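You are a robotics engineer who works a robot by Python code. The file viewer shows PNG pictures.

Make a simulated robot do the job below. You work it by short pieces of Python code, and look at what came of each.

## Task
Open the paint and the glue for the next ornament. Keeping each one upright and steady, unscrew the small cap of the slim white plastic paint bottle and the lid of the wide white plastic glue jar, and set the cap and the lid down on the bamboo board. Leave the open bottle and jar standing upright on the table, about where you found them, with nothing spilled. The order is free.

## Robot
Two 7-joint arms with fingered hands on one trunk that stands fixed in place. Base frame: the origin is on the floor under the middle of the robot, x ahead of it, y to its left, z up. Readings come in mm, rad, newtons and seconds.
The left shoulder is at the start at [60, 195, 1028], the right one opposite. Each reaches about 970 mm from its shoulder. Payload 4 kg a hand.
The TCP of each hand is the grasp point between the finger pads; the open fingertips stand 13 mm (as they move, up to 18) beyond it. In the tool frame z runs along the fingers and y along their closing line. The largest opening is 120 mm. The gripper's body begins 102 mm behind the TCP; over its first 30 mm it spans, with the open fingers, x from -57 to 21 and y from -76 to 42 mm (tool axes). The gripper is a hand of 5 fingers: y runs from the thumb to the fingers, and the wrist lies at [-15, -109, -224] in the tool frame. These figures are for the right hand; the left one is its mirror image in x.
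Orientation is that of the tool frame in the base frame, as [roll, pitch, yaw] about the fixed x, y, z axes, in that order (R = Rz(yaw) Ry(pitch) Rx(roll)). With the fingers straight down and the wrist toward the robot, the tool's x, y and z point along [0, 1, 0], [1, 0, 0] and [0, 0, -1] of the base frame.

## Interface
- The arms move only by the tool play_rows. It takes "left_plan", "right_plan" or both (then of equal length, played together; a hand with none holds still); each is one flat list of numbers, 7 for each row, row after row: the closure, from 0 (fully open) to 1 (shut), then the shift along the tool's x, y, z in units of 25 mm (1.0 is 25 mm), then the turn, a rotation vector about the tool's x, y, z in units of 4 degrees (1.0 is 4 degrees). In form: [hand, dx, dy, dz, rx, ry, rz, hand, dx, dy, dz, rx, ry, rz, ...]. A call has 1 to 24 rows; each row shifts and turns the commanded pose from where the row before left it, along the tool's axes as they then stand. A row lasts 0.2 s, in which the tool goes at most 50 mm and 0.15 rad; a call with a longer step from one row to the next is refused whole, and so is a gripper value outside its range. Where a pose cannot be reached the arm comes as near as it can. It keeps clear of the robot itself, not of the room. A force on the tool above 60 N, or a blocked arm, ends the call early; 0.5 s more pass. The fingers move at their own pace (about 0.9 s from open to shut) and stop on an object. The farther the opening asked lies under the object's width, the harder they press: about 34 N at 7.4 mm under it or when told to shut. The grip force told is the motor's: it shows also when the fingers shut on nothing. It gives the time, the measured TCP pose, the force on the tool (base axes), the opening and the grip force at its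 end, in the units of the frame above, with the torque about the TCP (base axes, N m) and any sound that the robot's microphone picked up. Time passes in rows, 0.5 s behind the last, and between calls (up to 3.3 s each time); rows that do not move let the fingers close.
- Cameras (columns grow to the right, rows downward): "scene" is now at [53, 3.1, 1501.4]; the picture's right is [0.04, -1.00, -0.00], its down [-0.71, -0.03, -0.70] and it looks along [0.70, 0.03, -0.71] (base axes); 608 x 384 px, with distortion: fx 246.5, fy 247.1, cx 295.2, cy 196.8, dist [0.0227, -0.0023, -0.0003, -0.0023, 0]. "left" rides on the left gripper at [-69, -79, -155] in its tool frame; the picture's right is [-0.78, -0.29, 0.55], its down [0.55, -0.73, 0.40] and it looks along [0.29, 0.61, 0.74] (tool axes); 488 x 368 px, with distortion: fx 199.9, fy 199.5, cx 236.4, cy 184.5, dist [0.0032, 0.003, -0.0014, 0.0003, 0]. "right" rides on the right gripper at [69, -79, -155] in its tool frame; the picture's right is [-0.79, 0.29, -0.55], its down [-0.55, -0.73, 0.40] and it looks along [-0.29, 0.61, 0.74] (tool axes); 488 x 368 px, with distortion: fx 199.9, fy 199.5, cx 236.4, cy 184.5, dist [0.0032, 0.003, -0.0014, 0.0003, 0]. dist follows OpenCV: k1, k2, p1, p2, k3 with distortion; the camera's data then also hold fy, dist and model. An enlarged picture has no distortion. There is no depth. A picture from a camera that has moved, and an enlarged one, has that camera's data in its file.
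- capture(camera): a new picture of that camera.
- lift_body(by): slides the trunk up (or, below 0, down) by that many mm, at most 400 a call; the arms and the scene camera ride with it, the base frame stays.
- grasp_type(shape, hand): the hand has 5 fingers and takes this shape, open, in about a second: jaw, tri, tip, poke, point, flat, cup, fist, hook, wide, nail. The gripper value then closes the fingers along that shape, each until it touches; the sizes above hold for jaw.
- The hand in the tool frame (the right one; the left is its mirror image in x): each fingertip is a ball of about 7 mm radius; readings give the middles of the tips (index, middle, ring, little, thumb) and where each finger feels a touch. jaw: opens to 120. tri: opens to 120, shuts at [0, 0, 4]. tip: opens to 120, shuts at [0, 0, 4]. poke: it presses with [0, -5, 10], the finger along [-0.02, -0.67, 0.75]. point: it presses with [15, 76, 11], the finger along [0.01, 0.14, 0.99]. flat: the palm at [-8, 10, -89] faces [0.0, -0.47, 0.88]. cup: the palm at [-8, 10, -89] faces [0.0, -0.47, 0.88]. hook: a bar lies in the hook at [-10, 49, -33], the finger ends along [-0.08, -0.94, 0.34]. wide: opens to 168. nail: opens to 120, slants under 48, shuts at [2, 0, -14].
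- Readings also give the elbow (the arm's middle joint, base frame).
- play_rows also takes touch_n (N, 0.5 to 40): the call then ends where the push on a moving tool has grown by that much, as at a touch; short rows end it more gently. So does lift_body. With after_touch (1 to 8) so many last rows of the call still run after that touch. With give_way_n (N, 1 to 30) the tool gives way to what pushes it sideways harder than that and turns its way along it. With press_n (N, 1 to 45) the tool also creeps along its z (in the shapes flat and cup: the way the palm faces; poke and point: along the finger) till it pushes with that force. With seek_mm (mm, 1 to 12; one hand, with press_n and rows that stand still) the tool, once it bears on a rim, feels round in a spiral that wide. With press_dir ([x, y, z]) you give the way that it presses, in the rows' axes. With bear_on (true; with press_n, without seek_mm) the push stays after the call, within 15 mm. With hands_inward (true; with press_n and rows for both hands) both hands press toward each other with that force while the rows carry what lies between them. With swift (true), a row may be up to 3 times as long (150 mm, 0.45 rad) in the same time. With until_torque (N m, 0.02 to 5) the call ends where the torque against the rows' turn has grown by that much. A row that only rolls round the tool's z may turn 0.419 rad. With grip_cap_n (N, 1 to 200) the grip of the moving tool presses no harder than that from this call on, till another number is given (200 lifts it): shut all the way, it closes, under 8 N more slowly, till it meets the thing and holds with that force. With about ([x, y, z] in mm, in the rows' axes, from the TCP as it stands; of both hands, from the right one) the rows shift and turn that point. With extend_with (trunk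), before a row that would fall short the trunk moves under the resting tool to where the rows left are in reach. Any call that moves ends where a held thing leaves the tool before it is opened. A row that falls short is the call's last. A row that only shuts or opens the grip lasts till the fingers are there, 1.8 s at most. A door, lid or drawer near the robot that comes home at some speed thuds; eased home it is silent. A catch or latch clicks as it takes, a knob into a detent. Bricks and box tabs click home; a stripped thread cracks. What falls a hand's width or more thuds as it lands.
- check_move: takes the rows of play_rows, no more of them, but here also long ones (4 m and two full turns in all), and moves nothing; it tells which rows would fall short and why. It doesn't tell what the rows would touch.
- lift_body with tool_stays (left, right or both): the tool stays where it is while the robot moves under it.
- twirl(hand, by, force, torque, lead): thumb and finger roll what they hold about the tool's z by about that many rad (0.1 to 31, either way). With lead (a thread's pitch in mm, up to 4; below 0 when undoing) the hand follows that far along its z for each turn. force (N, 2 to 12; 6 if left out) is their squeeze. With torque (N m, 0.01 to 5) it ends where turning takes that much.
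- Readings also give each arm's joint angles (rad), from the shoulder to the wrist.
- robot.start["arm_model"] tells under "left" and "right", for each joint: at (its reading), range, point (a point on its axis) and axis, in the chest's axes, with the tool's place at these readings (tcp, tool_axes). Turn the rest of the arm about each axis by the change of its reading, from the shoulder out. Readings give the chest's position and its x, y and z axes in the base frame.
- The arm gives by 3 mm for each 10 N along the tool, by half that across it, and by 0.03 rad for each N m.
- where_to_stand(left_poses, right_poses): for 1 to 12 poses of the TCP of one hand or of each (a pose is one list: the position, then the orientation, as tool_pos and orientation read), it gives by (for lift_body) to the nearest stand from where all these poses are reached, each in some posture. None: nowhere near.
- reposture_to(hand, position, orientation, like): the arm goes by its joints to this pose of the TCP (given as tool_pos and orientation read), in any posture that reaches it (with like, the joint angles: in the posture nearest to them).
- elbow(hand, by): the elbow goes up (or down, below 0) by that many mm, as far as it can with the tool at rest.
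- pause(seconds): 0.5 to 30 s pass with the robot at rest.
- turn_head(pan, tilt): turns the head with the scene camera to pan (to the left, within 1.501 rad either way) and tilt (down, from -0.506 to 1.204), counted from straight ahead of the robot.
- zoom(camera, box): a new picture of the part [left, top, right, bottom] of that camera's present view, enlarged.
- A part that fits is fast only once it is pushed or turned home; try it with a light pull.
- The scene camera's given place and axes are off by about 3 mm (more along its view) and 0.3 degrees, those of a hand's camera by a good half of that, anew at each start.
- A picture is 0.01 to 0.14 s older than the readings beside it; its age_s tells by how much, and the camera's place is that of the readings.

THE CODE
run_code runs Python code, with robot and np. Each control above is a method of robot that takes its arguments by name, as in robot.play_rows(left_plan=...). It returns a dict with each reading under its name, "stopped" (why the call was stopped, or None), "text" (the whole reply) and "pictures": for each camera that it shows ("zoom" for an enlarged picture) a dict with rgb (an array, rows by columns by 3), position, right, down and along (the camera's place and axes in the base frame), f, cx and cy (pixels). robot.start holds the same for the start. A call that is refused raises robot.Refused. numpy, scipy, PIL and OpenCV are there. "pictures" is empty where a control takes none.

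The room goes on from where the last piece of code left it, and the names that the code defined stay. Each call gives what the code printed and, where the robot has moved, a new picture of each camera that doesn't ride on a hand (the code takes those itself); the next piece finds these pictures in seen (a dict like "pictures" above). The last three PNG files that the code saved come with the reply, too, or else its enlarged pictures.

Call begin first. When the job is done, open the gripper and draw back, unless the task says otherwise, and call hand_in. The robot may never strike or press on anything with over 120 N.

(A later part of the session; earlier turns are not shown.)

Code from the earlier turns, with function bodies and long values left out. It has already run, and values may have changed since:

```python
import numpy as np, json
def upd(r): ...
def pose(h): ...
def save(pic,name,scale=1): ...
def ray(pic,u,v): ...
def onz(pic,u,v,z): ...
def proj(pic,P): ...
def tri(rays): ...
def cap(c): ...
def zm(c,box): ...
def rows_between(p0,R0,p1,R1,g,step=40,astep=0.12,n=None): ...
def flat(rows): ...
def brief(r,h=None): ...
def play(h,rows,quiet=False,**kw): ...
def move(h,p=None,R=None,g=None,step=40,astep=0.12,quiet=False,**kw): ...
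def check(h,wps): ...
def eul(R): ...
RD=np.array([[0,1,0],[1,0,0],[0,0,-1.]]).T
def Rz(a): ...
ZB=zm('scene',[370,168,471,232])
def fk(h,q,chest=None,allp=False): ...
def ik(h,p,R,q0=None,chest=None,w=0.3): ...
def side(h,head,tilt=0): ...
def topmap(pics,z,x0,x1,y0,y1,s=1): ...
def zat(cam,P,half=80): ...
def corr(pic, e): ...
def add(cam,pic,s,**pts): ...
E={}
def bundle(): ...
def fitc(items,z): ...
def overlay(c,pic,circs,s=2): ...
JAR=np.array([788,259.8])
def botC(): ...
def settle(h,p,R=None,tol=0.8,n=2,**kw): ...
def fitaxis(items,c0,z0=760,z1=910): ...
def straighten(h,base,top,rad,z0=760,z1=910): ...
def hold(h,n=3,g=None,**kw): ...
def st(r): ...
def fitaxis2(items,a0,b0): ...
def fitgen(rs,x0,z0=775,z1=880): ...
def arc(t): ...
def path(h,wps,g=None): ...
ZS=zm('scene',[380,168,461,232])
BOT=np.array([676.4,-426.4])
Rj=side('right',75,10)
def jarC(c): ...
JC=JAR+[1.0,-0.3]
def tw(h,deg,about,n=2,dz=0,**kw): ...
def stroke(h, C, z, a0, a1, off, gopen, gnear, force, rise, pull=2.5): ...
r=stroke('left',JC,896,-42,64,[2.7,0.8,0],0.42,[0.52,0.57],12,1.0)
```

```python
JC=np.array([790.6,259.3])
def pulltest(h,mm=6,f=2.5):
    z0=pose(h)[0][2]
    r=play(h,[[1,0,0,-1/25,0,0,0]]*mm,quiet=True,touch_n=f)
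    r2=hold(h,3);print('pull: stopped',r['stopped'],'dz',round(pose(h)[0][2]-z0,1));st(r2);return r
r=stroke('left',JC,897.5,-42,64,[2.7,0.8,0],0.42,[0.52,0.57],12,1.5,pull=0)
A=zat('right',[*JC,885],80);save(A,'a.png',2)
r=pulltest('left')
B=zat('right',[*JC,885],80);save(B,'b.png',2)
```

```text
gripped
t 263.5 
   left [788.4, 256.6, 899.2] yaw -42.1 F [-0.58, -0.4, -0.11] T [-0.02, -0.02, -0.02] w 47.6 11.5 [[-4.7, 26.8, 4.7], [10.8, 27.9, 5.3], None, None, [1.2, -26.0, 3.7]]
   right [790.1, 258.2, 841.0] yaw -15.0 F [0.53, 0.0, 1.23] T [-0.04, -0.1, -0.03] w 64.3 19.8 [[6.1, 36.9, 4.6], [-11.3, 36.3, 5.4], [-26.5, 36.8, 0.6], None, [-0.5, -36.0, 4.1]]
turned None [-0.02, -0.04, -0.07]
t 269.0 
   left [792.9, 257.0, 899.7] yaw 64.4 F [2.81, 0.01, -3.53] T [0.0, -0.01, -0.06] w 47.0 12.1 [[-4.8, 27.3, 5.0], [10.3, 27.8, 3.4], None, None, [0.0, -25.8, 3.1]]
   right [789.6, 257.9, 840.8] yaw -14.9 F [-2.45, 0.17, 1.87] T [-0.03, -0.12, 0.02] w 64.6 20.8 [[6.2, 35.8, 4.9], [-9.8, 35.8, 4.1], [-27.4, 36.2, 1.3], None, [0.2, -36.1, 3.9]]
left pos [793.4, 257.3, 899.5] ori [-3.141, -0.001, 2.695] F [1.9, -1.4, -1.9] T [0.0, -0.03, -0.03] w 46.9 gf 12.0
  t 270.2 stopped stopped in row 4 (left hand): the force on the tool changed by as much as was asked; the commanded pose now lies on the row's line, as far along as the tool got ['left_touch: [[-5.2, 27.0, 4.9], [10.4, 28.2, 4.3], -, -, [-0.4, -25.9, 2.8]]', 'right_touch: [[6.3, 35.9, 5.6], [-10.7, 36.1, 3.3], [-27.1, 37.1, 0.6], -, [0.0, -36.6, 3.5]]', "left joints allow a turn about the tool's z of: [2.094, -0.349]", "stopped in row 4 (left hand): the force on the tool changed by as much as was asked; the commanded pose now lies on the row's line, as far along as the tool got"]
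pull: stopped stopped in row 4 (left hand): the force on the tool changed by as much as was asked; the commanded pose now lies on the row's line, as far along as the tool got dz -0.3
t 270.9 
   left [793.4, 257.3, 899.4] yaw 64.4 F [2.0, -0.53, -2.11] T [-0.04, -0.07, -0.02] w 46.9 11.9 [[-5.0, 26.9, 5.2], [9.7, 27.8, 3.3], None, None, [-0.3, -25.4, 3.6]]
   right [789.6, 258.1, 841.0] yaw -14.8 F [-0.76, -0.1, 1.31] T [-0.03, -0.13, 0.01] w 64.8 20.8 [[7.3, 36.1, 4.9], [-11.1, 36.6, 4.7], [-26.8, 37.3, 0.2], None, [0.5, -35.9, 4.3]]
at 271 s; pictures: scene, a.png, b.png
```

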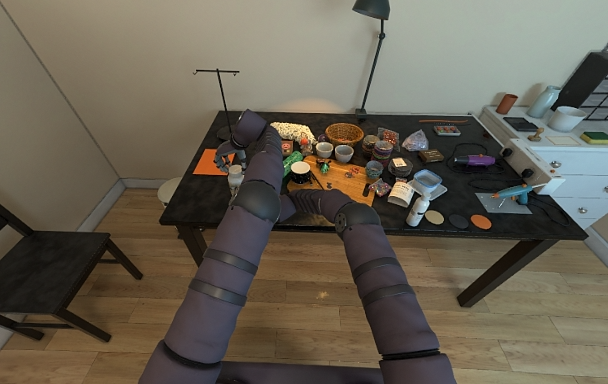

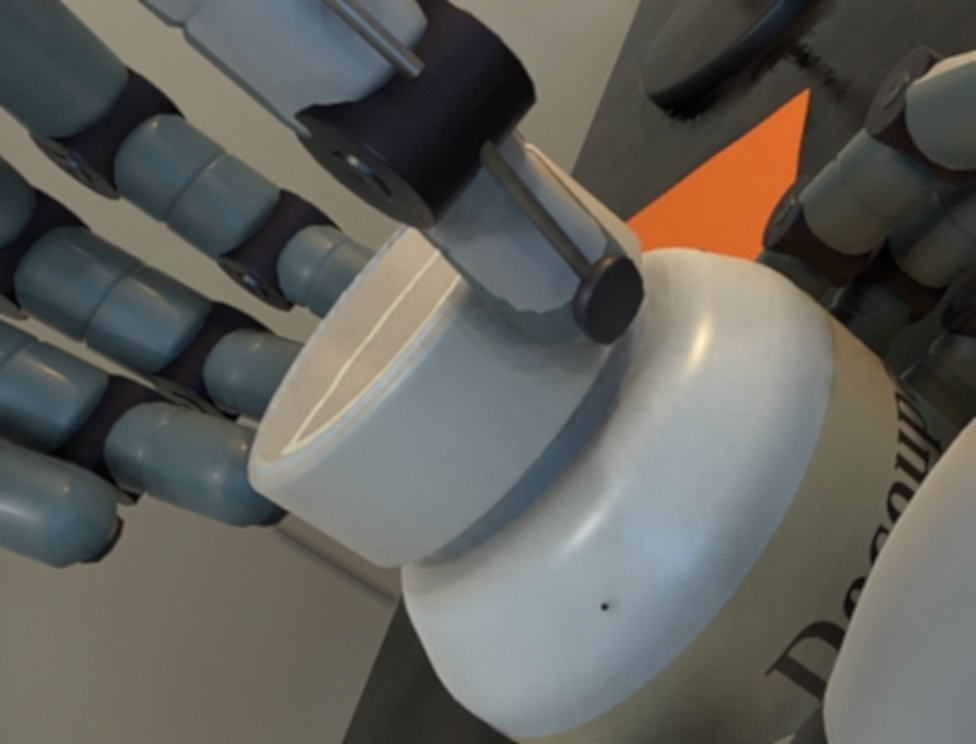

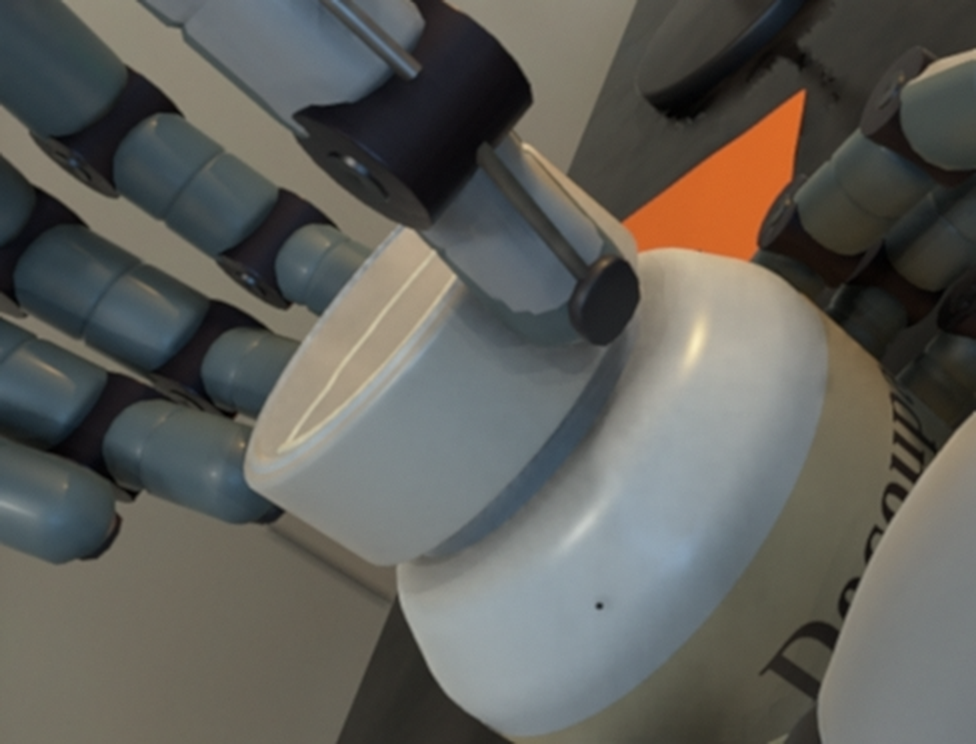

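```python
r=stroke('left',JC,898.5,-42,64,[2.7,0.8,0],0.42,[0.52,0.57],12,1.2,pull=0)
A=zat('right',[*JC,885],80);save(A,'a.png',2)
r=pulltest('left')
B=zat('right',[*JC,885],80);save(B,'b.png',2)
```

```text
gripped
t 280.3 
   left [786.6, 256.8, 898.2] yaw -42.1 F [-1.04, 0.39, -0.07] T [-0.05, -0.05, 0.01] w 47.5 11.5 [[-5.3, 26.6, 4.9], [9.5, 26.8, 5.0], None, None, [1.3, -26.2, 4.0]]
   right [789.7, 259.0, 841.6] yaw -14.8 F [1.71, 0.51, 2.38] T [-0.02, -0.1, -0.02] w 64.9 19.5 [[5.7, 35.2, 4.8], [-11.3, 37.4, 5.3], [-27.2, 38.2, 0.4], None, [-0.1, -36.3, 4.2]]
turned None [0.0, -0.03, -0.01]
t 285.9 
   left [792.8, 256.9, 900.6] yaw 64.0 F [2.39, -1.66, 0.07] T [-0.02, -0.01, 0.0] w 47.3 12.4 [[-5.4, 27.0, 4.8], [9.9, 27.9, 5.0], None, None, [-0.3, -25.9, 4.2]]
   right [790.0, 258.7, 841.7] yaw -14.7 F [-0.73, 0.93, 1.3] T [-0.04, -0.09, -0.02] w 64.9 20.2 [[6.6, 36.3, 4.8], [-11.1, 35.9, 5.1], [-28.2, 37.0, 0.0], None, [-0.3, -35.4, 4.1]]
left pos [792.0, 255.3, 903.7] ori [-3.139, -0.002, 2.688] F [2.0, -0.4, 0.2] T [0.0, 0.01, -0.03] w 46.5 gf 12.1
  t 287.5 stopped stopped in row 5 (left hand): the force on the tool changed by as much as was asked; the commanded pose now lies on the row's line, as far along as the tool got ['left_touch: [[-5.0, 27.5, 4.2], [9.6, 27.8, 5.3], -, -, [0.8, -26.0, 3.4]]', 'right_touch: [[6.5, 36.0, 5.4], [-11.2, 36.0, 4.5], [-28.5, 36.8, 0.3], -, [-0.3, -36.0, 4.0]]', "left joints allow a turn about the tool's z of: [2.094, -0.349]", "stopped in row 5 (left hand): the force on the tool changed by as much as was asked; the commanded pose now lies on the row's line, as far along as the tool got"]
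pull: stopped stopped in row 5 (left hand): the force on the tool changed by as much as was asked; the commanded pose now lies on the row's line, as far along as the tool got dz 2.9
t 288.3 
   left [793.2, 255.5, 903.5] yaw 64.0 F [2.28, 0.44, 0.48] T [0.03, -0.06, -0.02] w 46.5 11.9 [[-5.8, 27.2, 4.8], [10.4, 27.9, 5.2], None, None, [0.5, -25.9, 3.1]]
   right [790.4, 258.1, 842.2] yaw -14.7 F [-2.06, -0.3, 1.05] T [0.01, -0.06, -0.03] w 64.9 19.9 [[6.4, 36.3, 5.3], [-9.9, 36.2, 4.4], [-27.7, 36.4, 0.1], None, [-0.2, -36.3, 4.7]]
at 288 s; pictures: scene, a.png, b.png
```

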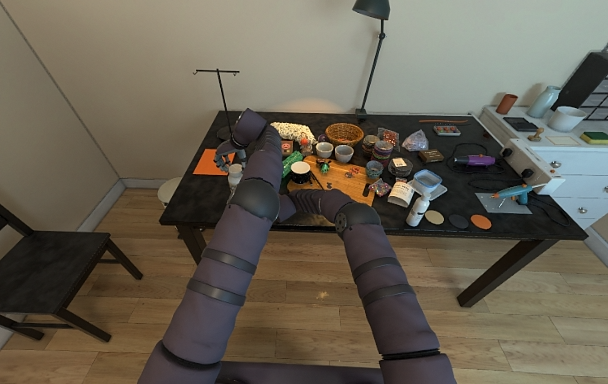

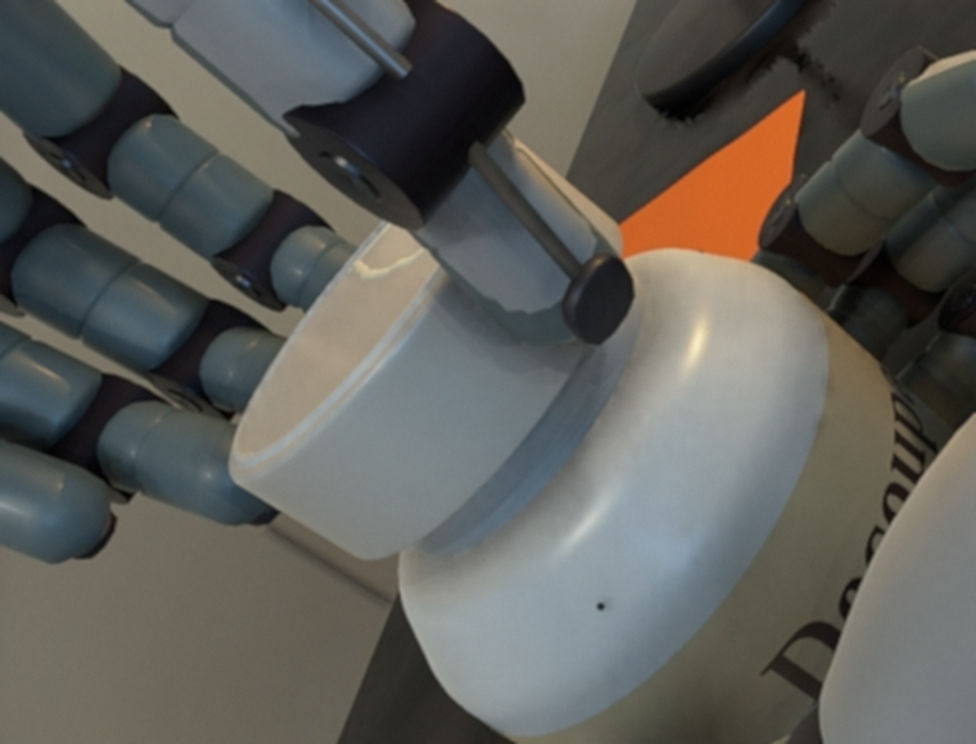

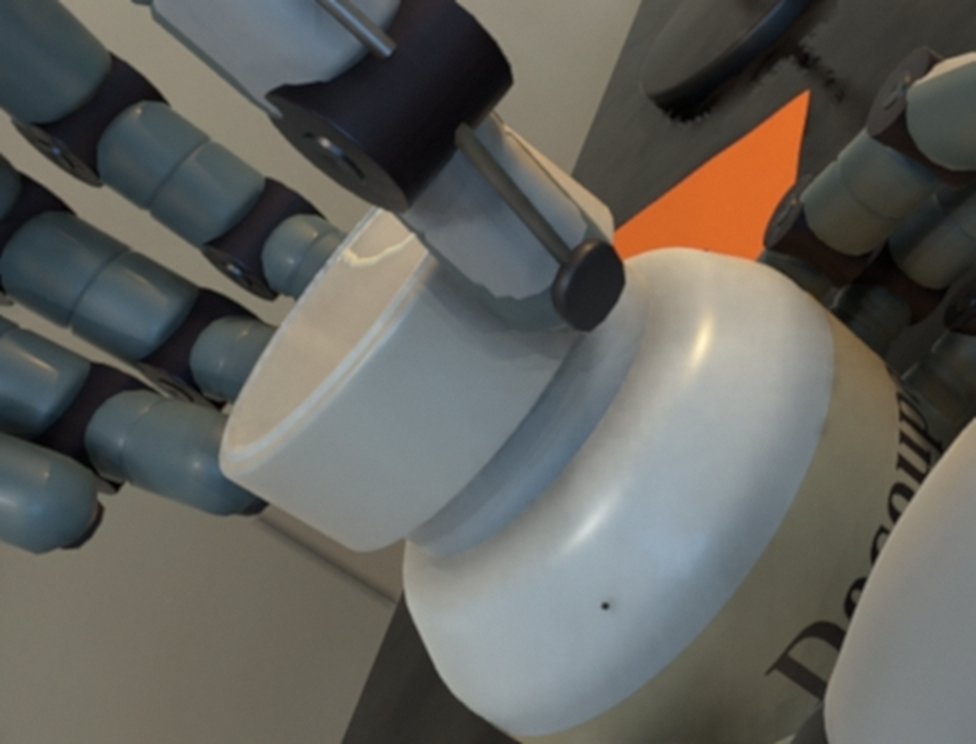

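```python
p,R=pose('left')
r=move('left',p+[0.8,0,4],step=2,quiet=True);r=hold('left',3);st(r)
p,R=pose('left')
r=move('left',p+[0,0,20],step=2,touch_n=5);r=hold('left',3);st(r)
p,R=pose('left')
if abs(r['left_mean force'][2])<1.5:
    r=move('left',p+[0,0,35],step=8)
B=zat('right',[*JC,905],100);save(B,'b.png',2);save(cap('left'),'a.png',2)
```

```text
t 290.0 
   left [793.7, 256.0, 907.2] yaw 64.0 F [0.38, -0.29, 0.16] T [-0.02, -0.01, 0.0] w 46.5 12.4 [[-5.2, 27.0, 4.9], [9.5, 27.5, 4.6], None, None, [0.8, -26.0, 4.4]]
   right [790.5, 258.2, 842.3] yaw -14.9 F [-1.11, -0.04, 0.24] T [-0.04, -0.02, 0.01] w 64.9 19.9 [[6.2, 35.5, 5.4], [-10.9, 36.1, 5.7], [-26.8, 37.1, 0.1], None, [-0.5, -35.4, 4.5]]
left pos [793.8, 258.2, 927.0] ori [-3.139, -0.002, 2.688] F [-0.5, 0.5, -0.8] T [0.01, -0.01, -0.03] w 47.3 gf 12.4
  t 292.7 stopped None ['left_touch: [[-4.8, 26.5, 5.1], [9.6, 28.1, 3.8], -, -, [1.0, -26.4, 4.0]]', 'right_touch: [[6.4, 36.3, 4.7], [-10.4, 35.8, 4.2], [-27.5, 37.0, 0.1], -, [0.0, -36.1, 4.2]]', "left joints allow a turn about the tool's z of: [2.094, -0.175]"]
t 293.4 
   left [794.3, 258.6, 926.7] yaw 64.0 F [-0.06, -0.26, 0.19] T [0.0, -0.03, 0.04] w 47.3 12.0 [[-4.8, 27.1, 5.4], [10.2, 27.7, 4.0], None, None, [1.2, -26.2, 3.9]]
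   right [790.5, 258.2, 842.3] yaw -14.9 F [-0.82, -0.31, 0.52] T [-0.01, -0.04, -0.02] w 64.9 19.6 [[6.6, 35.8, 4.7], [-9.8, 36.4, 5.2], [-27.1, 36.8, -0.3], None, [0.3, -35.8, 4.1]]
left pos [792.7, 257.4, 961.7] ori [-3.139, -0.002, 2.688] F [-0.2, 0.1, -0.2] T [-0.01, 0.0, -0.03] w 47.3 gf 11.8
  t 295.0 stopped None ['left_touch: [[-5.0, 26.6, 4.2], [9.6, 28.1, 4.3], -, -, [1.0, -25.1, 3.8]]', 'right_touch: [[6.5, 36.2, 4.8], [-10.2, 35.9, 4.7], [-26.0, 37.3, 0.2], -, [0.1, -35.9, 4.3]]', "left joints allow a turn about the tool's z of: [1.92, -0.175]"]
at 295 s; pictures: scene, b.png, a.png
```

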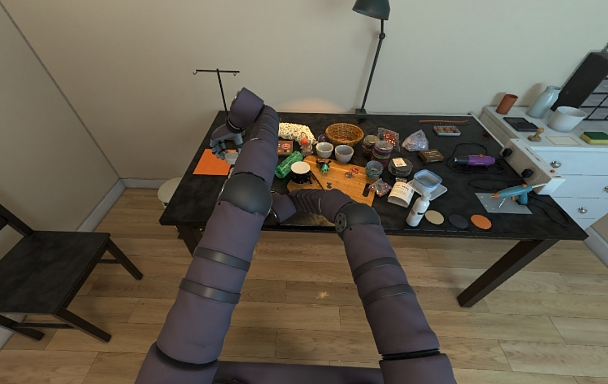

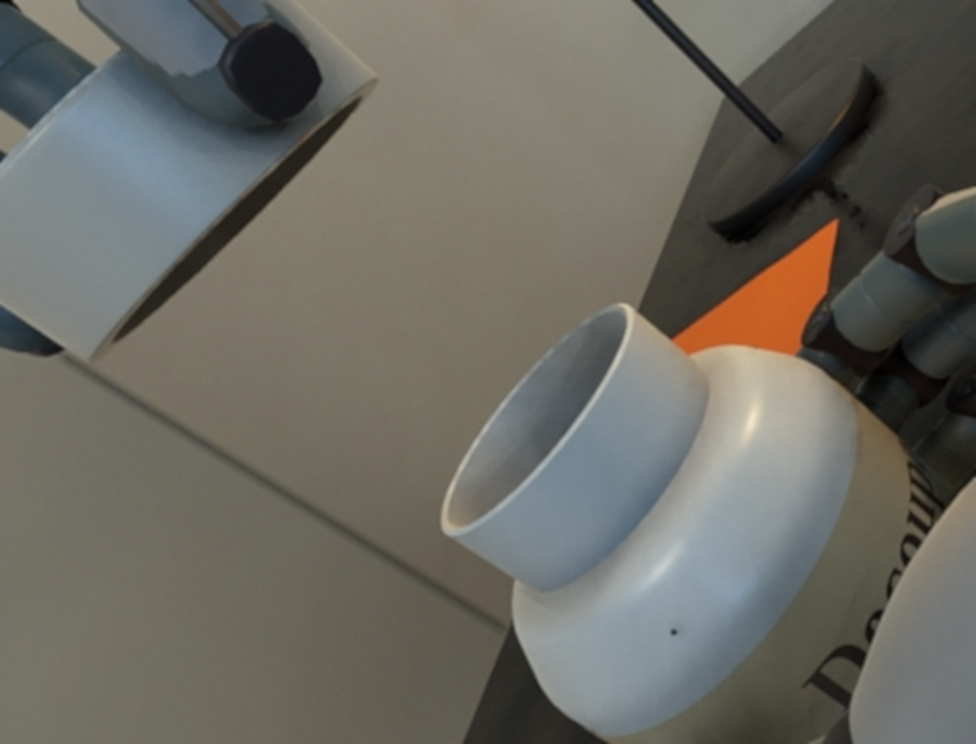

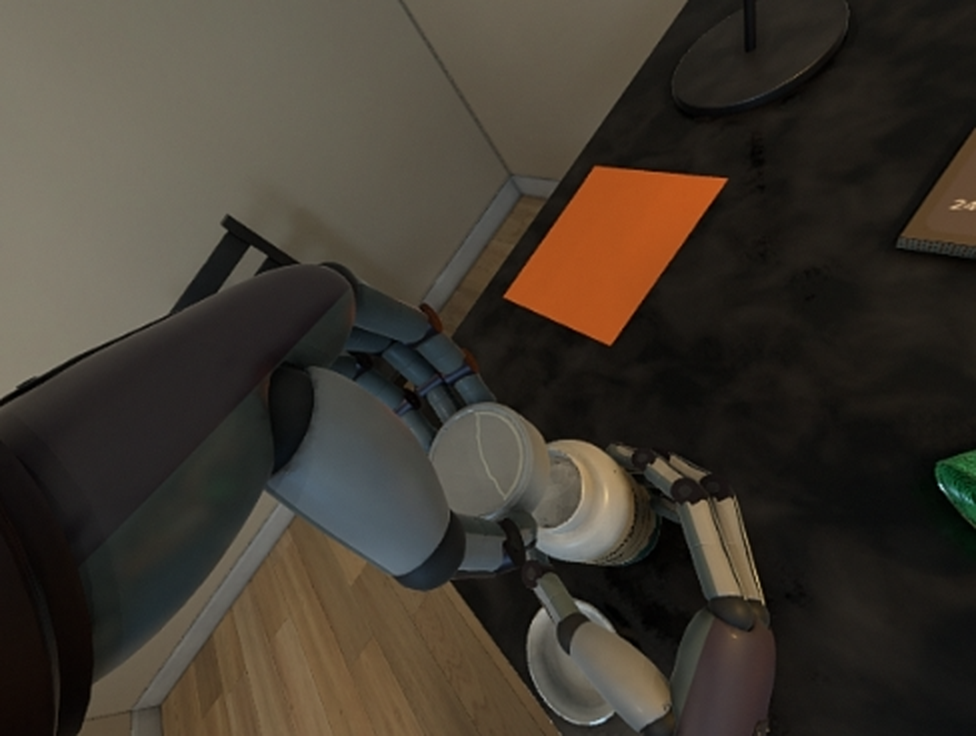

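```python
r=move('left',[750,290,1020],RD,step=20)
r=hold('right',2,1,grip_cap_n=6)
for g in [0.44,0.38,0.25,0.0]:
    r=hold('right',1,g);print(g,r['right_grip_width'],r.get('right_touch'))
V=zat('left',[*JAR,850],90);overlay('left',V,jarC(JAR)).save('a.png')
p,R=pose('right')
r=move('right',p-60*R[:,2]+[0,0,5],step=10,touch_n=3)
p,R=pose('right')
r=move('right',p-60*R[:,2]+[0,0,40],step=15)
save(zm('scene',[190,140,330,228]),'b.png',1.6)
```

```text
left pos [750.1, 290.9, 1020.6] ori [3.141, -0.005, 1.576] F [0.1, -0.2, -0.6] T [0.0, 0.01, -0.01] w 46.9 gf 12.0
  t 297.4 stopped None ['left_touch: [[-4.8, 27.1, 5.1], [9.4, 28.1, 3.7], -, -, [1.1, -26.4, 5.1]]', 'right_touch: [[5.8, 35.4, 4.8], [-10.9, 36.3, 5.0], [-26.8, 36.8, 0.6], -, [0.1, -36.2, 4.1]]', "left joints allow a turn about the tool's z of: [1.047, -1.571]"]
0.44 69.4 [[5.5, 36.7, 4.4], [-10.2, 36.0, 3.8], [-28.3, 36.9, 0.1], None, [-0.1, -35.8, 4.6]]
0.38 75.1 None
0.25 90.1 None
0.0 113.3 None
right pos [774.5, 202.0, 858.6] ori [-3.13, -1.392, 1.299] F [0.5, 0.2, 0.3] T [-0.01, 0.02, -0.03] w 113.3 gf 0.0
  t 306.4 stopped None ['left_touch: [[-3.8, 27.9, 5.8], [8.5, 28.4, 5.8], -, -, [-0.2, -26.2, 4.1]]', "right joints allow a turn about the tool's z of: [1.92, -1.396]"]
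right pos [761.2, 143.7, 907.5] ori [-3.13, -1.392, 1.299] F [-0.3, 0.1, 0.4] T [0.0, -0.01, -0.06] w 113.3 gf 0.1
  t 309.1 stopped None ['left_touch: [[-3.8, 26.8, 5.0], [9.7, 28.3, 5.2], -, -, [0.7, -26.3, 4.1]]', "right joints allow a turn about the tool's z of: [2.094, -1.745]"]
at 310 s; pictures: scene, a.png, b.png
```

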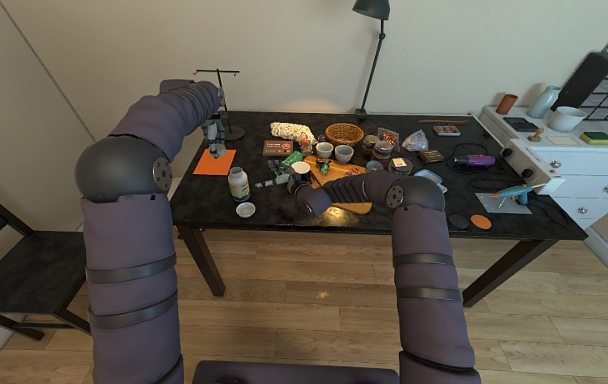

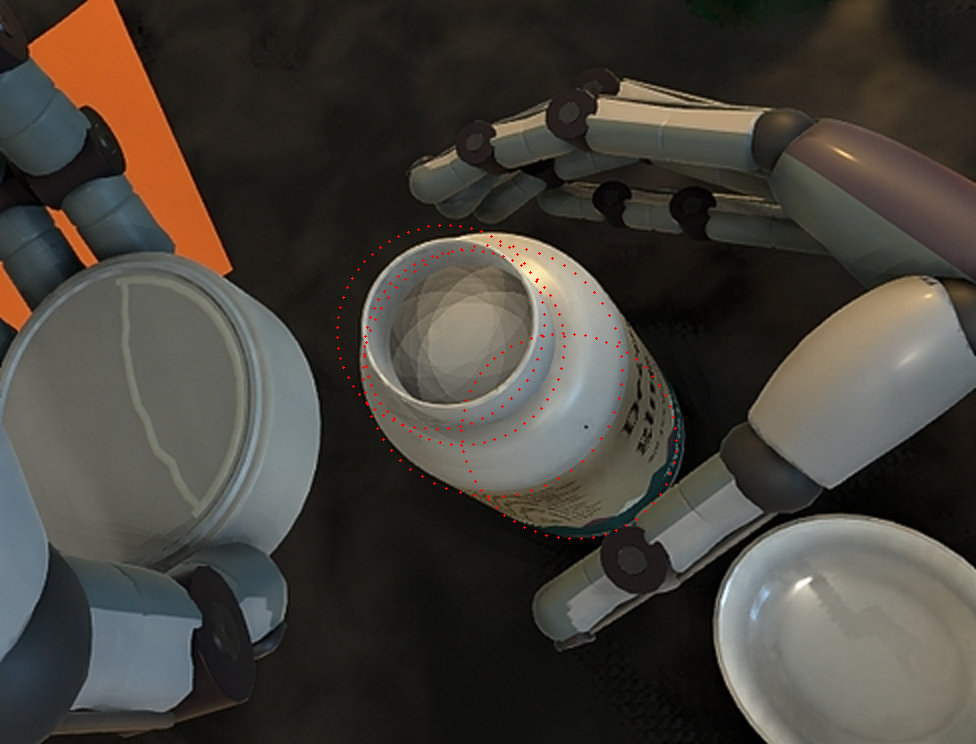

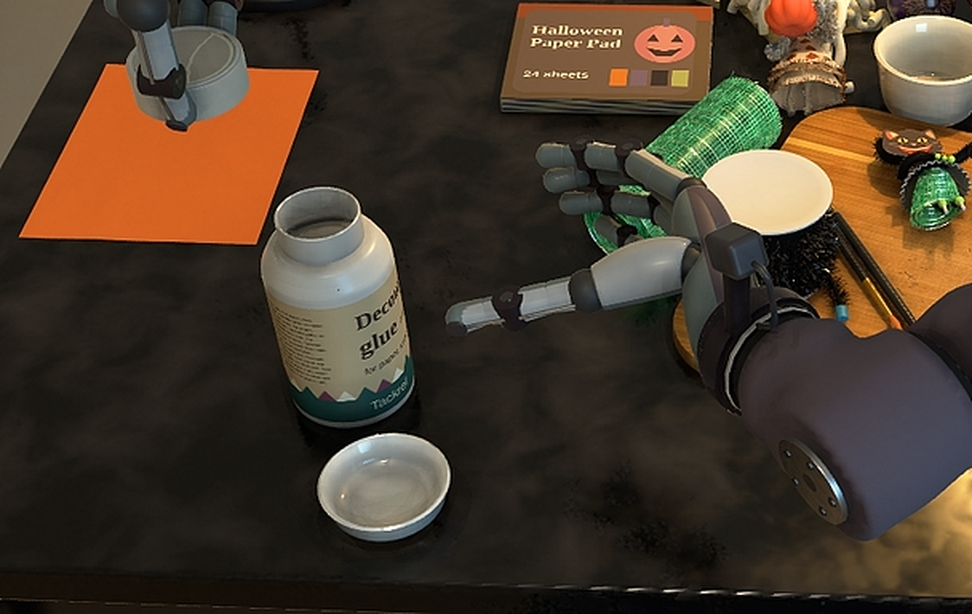

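```python
r=move('right',[680,30,1000],Rj,step=25,quiet=True)
r=move('right',[600,-100,1040],Rj,step=30,quiet=True)
r=move('right',[560,-330,1050],RD,quiet=True)
r=move('right',[560,-480,1060],RD)
LID=np.array([785.,-132.]);Rp=Rz(-20)@RD
r=move('left',[750,60,1000],Rz(-10)@RD,step=25,quiet=True)
r=move('left',np.r_[LID,900]-Rp@[2.7,.8,0],Rp,step=25,quiet=True)
r=move('left',np.r_[LID,815]-Rp@[2.7,.8,0],Rp,step=15)
print(r['left_joint angles'])
save(cap('left'),'a.png',2);save(zm('scene',[275,140,405,222]),'b.png',1.6)
```

```text
right pos [559.9, -479.0, 1057.7] ori [-3.139, -0.001, 1.572] F [-0.5, 0.0, -0.2] T [0.04, 0.02, 0.0] w 113.3 gf 0.0
  t 321.7 stopped None ['left_touch: [[-5.2, 26.9, 5.2], [10.6, 28.4, 5.5], -, -, [0.8, -25.5, 3.1]]', "right joints allow a turn about the tool's z of: [2.793, -1.571]"]
left pos [782.8, -135.5, 813.5] ori [3.141, 0.001, 1.222] F [0.0, -0.1, -0.6] T [0.01, -0.01, 0.01] w 46.7 gf 12.9
  t 331.0 stopped None ['left_touch: [[-3.9, 27.1, 5.1], [10.2, 27.8, 3.9], -, -, [1.4, -25.8, 4.5]]', "left joints allow a turn about the tool's z of: [0.698, -0.698]"]
[-0.63, 1.34, -0.351, 0.843, -0.134, 0.511, 0.271]
at 333 s; pictures: scene, a.png, b.png
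```

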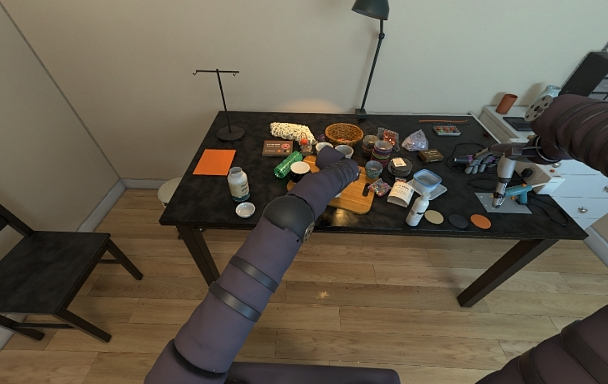

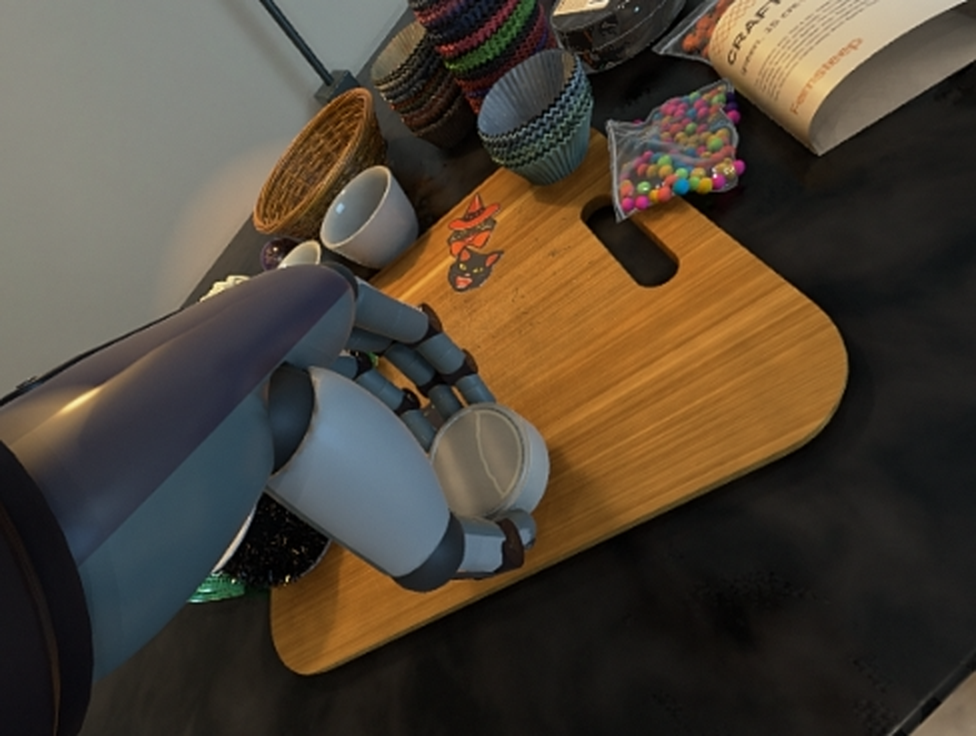

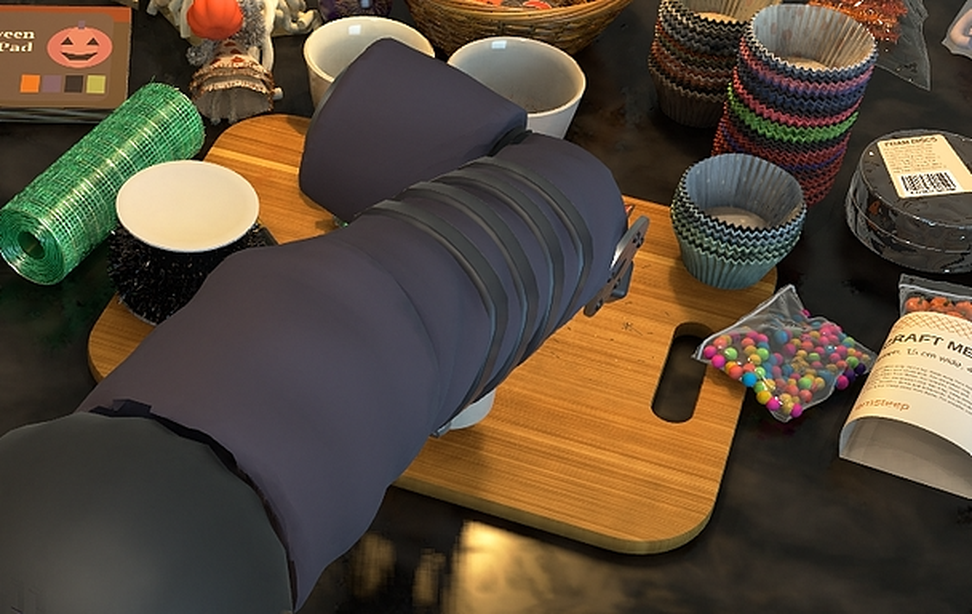

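```python
p,R=pose('left')
r=move('left',p+[0,0,-17],step=6,touch_n=3,quiet=True)
if not r['stopped']:
    r=play('left',[[1,0,0,1.2/25,0,0,0]]*14,touch_n=3)
r=hold('left',3);st(r)
save(zat('left',[*LID,780],80),'a.png',2)
```

```text
left pos [784.6, -136.6, 785.4] ori [3.141, 0.001, 1.222] F [0.3, 0.6, 1.8] T [0.04, 0.06, -0.01] w 47.1 gf 11.9
  t 339.4 stopped stopped in row 13 (left hand): the force on the tool changed by as much as was asked; the commanded pose now lies on the row's line, as far along as the tool got ['left_touch: [[-5.1, 27.2, 4.7], [9.7, 27.8, 4.0], -, -, [0.1, -25.6, 4.2]]', "left joints allow a turn about the tool's z of: [0.524, -0.698]", "stopped in row 13 (left hand): the force on the tool changed by as much as was asked; the commanded pose now lies on the row's line, as far along as the tool got"]
t 340.3 
   left [784.5, -136.6, 785.4] yaw -20.0 F [0.05, 0.07, 1.4] T [0.0, 0.04, -0.03] w 47.1 12.2 [[-4.7, 26.8, 5.4], [10.3, 28.1, 3.3], None, None, [0.6, -26.9, 4.0]]
   right [560.9, -479.5, 1057.3] yaw 0.1 F [-0.21, -0.39, 0.0] T [-0.03, -0.01, -0.03] w 113.3 0.1
at 342 s; pictures: scene, a.png
```

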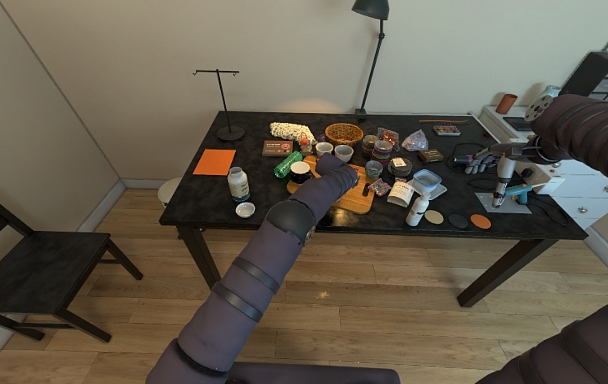

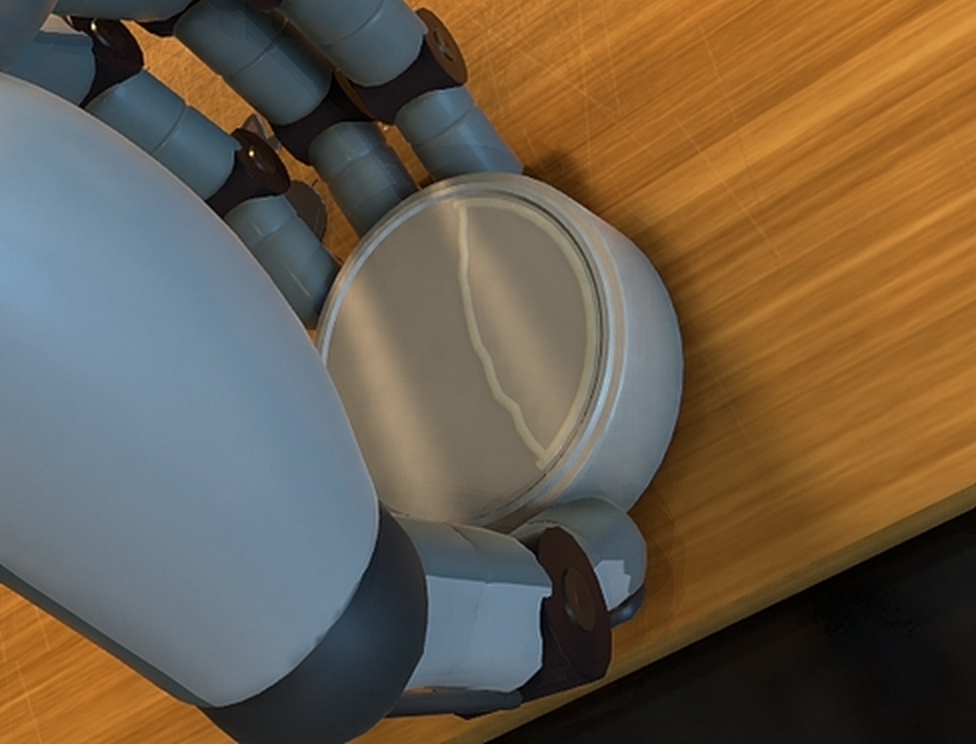

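```python
r=hold('left',2,1,grip_cap_n=4)
r=hold('left',1,0.52);r=hold('left',2,0.45);st(r)
p,R=pose('left')
r=move('left',p+[0,0,30],step=6,quiet=True)
r=move('left',[740,-90,930],step=20)
save(zat('left',[*LID,780],90),'a.png',2)
r=move('left',[600,60,1020],RD,step=30,quiet=True)
save(zm('scene',[275,140,405,222]),'b.png',1.6)
```

```text
t 347.0 
   left [784.0, -136.0, 786.1] yaw -20.0 F [-0.09, -0.3, -0.25] T [0.01, -0.03, -0.03] w 65.9 0.0 
   right [560.9, -479.5, 1057.2] yaw 0.1 F [-0.01, -0.25, -0.07] T [-0.01, 0.0, 0.0] w 113.3 0.1 
left pos [739.7, -87.8, 929.5] ori [3.139, 0.001, 1.222] F [0.8, -0.6, 0.2] T [0.0, -0.03, 0.0] w 65.9 gf 0.0
  t 351.1 stopped None ["left joints allow a turn about the tool's z of: [1.047, -1.222]"]
at 356 s; pictures: scene, a.png, b.png
```

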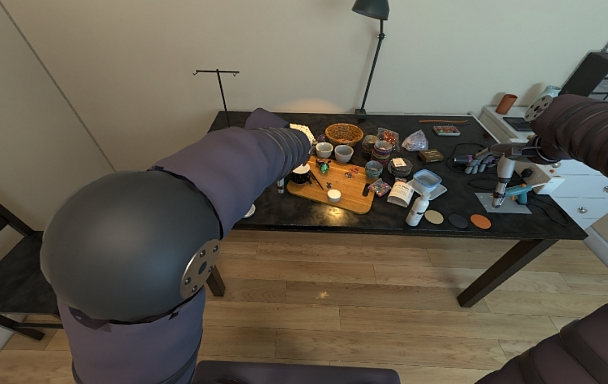

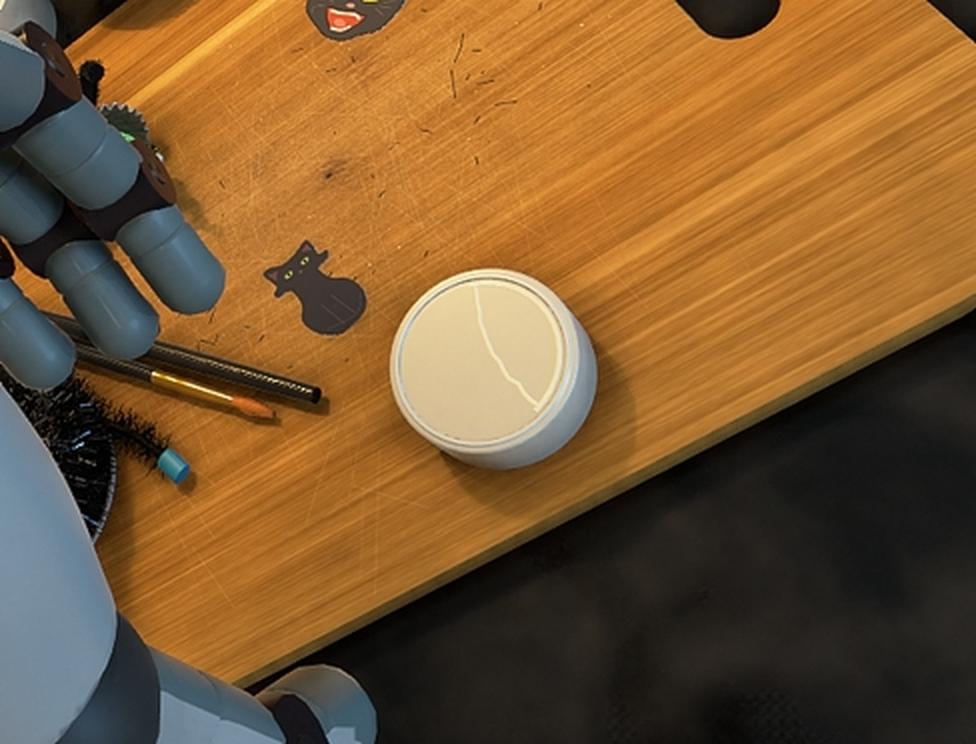

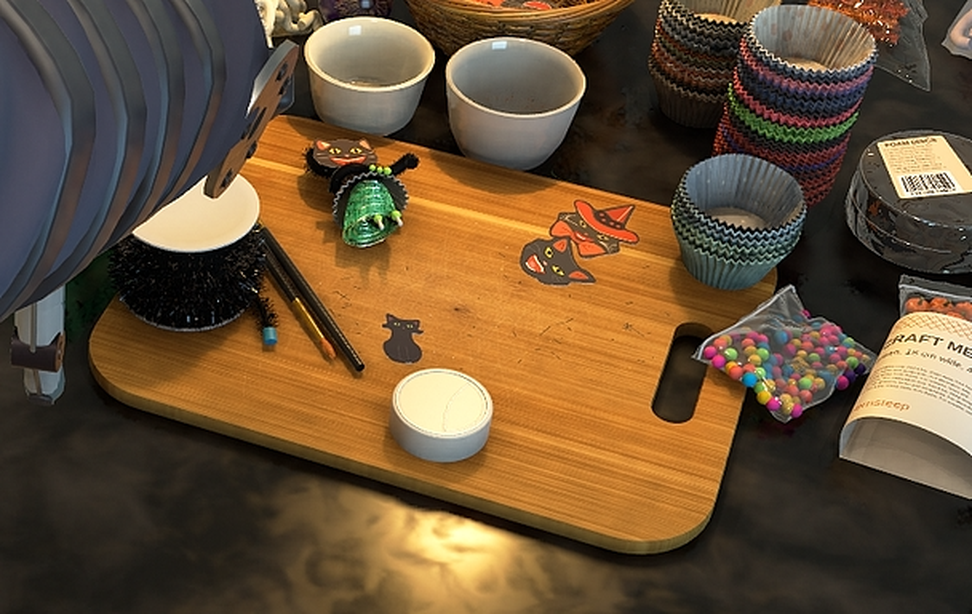

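```python
def oncyl(c,pic,u,v,C,rad):
    o,w=ray(corr(pic,E[c]),u,v);a=w[:2]@w[:2];b=2*w[:2]@(o[:2]-C);cc=(o[:2]-C)@(o[:2]-C)-rad**2
    t=(-b-np.sqrt(b*b-4*a*cc))/(2*a);P=o+t*w;return round(np.degrees(np.arctan2(*(P[:2]-C)[::-1])),1),round(P[2],1)
print(oncyl('scene',ZB,487/1.6,417/1.6,np.array([690.7,-429.4]),22.3),oncyl('scene',ZS,563/2,548/2,BOT,22.3))
ZS=zm('scene',[380,168,461,232])
def botC(c): return [(*c,909,12.8),(*c,886.5,12.8),(*c,868,22.3),(*c,762,22.3)]
overlay('scene',ZS,botC(BOT)).save('a.png')
r=hold('left',1,0.3)
Rh=side('left',-85,4)
r=move('left',[630,-190,980],Rh,quiet=True)
r=move('left',np.r_[BOT,852]-90*Rh[:,2]+[0,0,35],Rh,step=25)
r=move('left',np.r_[BOT,852]-40*Rh[:,2],Rh,step=8,touch_n=3)
print(r['left_joint angles'])
r=move('right',[660,-500,1010],Rz(10)@RD,step=25,quiet=True)
overlay('left',zat('left',[*BOT,860],90),botC(BOT)).save('b.png')
overlay('right',zat('right',[*BOT,850],80),botC(BOT)).save('c.png')
```

```text
(np.float64(-172.4), np.float64(828.7)) (np.float64(152.2), np.float64(827.7))
left pos [663.6, -337.4, 893.3] ori [3.14, 1.504, 1.655] F [-0.3, 0.2, -1.2] T [-0.03, 0.01, 0.0] w 83.7 gf 0.1
  t 365.6 stopped None ["left joints allow a turn about the tool's z of: [1.745, -0.698]"]
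left pos [675.7, -389.3, 853.5] ori [3.14, 1.504, 1.655] F [0.5, 0.1, 0.6] T [0.04, 0.04, 0.0] w 83.7 gf 0.2
  t 369.1 stopped None ["left joints allow a turn about the tool's z of: [1.222, -0.524]"]
[-0.047, 1.66, 1.002, 1.237, -0.307, -0.508, 0.342]
at 374 s; pictures: scene, a.png, b.png, c.png
```

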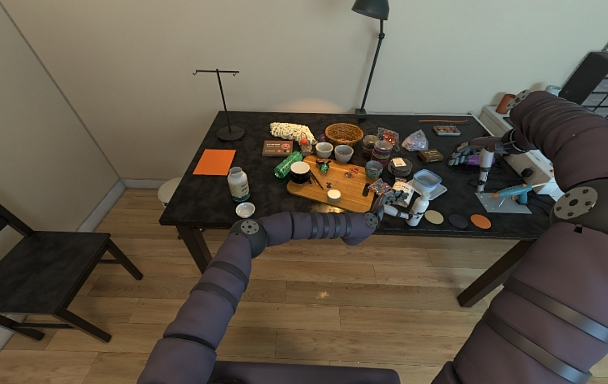

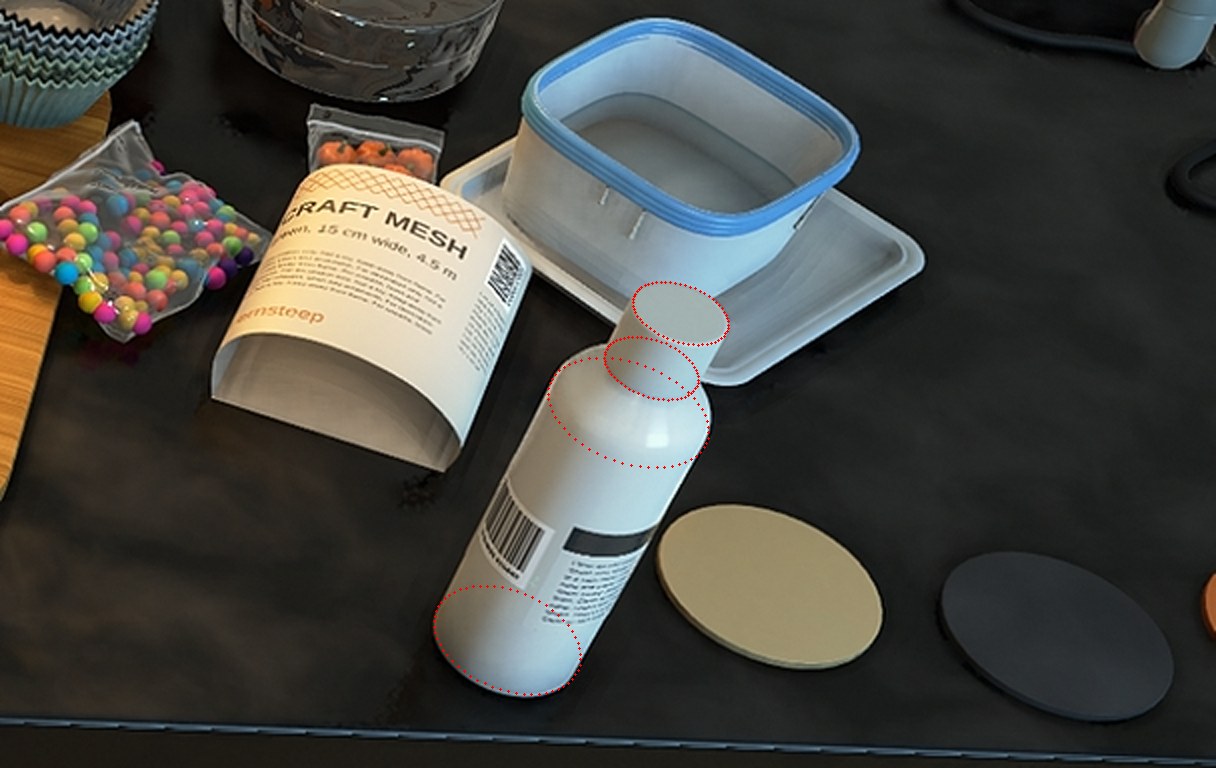

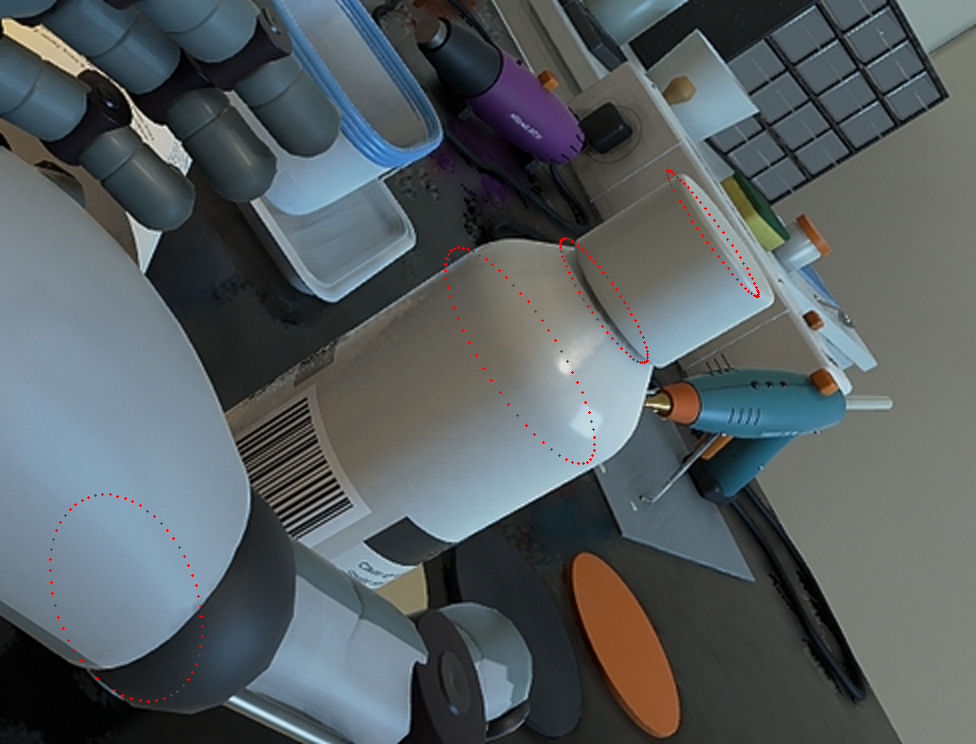

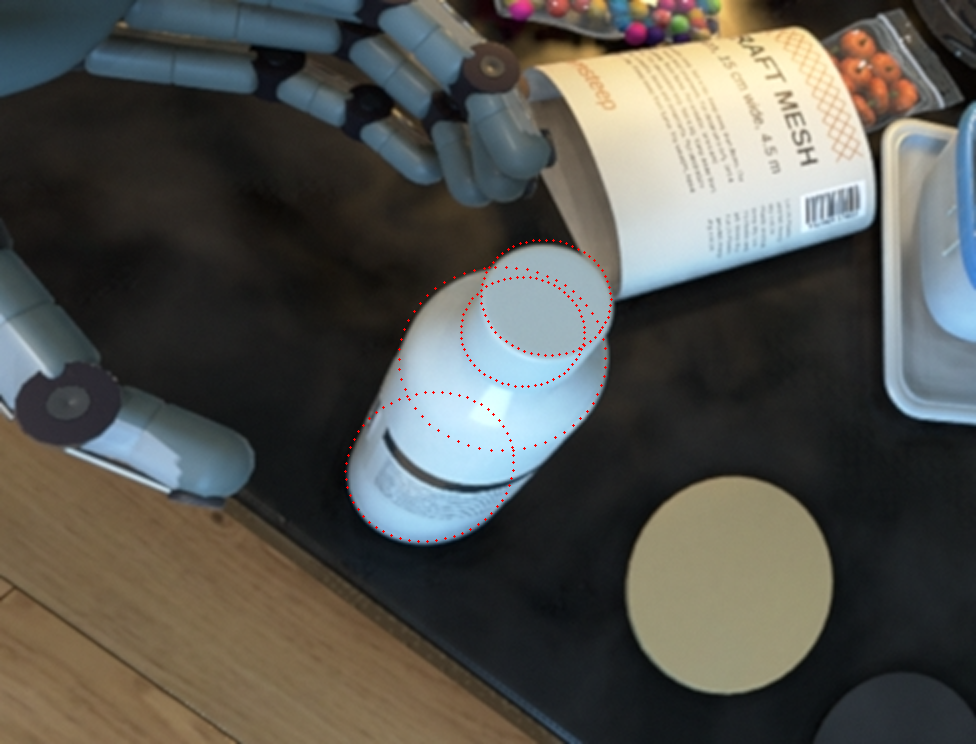

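```python
tg=np.r_[BOT+[-0.5,-0.3],853]-3*Rh[:,2]
r=move('left',tg,Rh,step=8,touch_n=2,quiet=True);r=settle('left',tg,Rh,tol=0.7,n=3);st(r);print(r['left_elbow'])
for g in [0.48,0.55,0.59,0.62,0.66]:
    r=hold('left',3,g,grip_cap_n=8);print(g,r['left_grip_width'],r['left_grip_force'],r['left_mean force'],r.get('left_touch'),r['left_fingertips'])
overlay('right',zat('right',[*BOT,850],80),botC(BOT)).save('c.png')
overlay('scene',zm('scene',[380,168,461,232]),botC(BOT)).save('a.png')
```

```text
t 381.3 
   left [676.5, -426.0, 852.5] yaw 4.5 F [-1.5, 0.2, -0.1] T [-0.05, -0.02, -0.01] w 83.7 0.0 
   right [659.0, -502.0, 1012.3] yaw 10.0 F [-0.3, -0.4, -0.5] T [0.0, 0.02, -0.02] w 113.3 0.1 
[394.3, 90.2, 994.3]
0.48 62.1 0.1 [-0.13, -0.17, 0.21] None [[-5.7, 36.1, 4.5], [11.5, 38.5, 5.8], [26.8, 39.4, 0.1], [42.3, 41.9, -15.1], [0.5, -38.1, 3.8]]
0.55 54.3 0.0 [0.05, -0.05, 0.06] None [[-6.0, 34.1, 4.4], [11.0, 34.0, 4.8], [26.7, 34.7, 0.0], [42.0, 37.7, -14.8], [-0.6, -34.2, 3.7]]
0.59 49.9 0.0 [0.05, 0.2, -0.28] None [[-5.9, 31.7, 5.3], [10.8, 31.7, 4.6], [27.0, 31.7, 0.0], [41.8, 35.4, -14.9], [0.8, -33.0, 4.0]]
0.62 46.5 0.1 [-0.35, -0.14, -0.2] None [[-6.0, 30.2, 4.9], [10.6, 30.5, 5.2], [26.8, 31.7, 0.0], [42.0, 33.8, -14.7], [-0.4, -31.1, 2.0]]
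0.66 38.6 0.7 [0.27, 0.08, 0.15] [[-6.4, 20.2, 4.2], [10.6, 20.0, 5.0], [26.6, 21.0, 1.1], None, [-0.2, -22.1, 1.4]] [[-5.7, 25.9, 5.0], [10.5, 26.7, 5.5], [27.0, 26.5, 1.5], [42.0, 23.6, -15.8], [-0.7, -28.2, 3.5]]
at 392 s; pictures: scene, c.png, a.png
```

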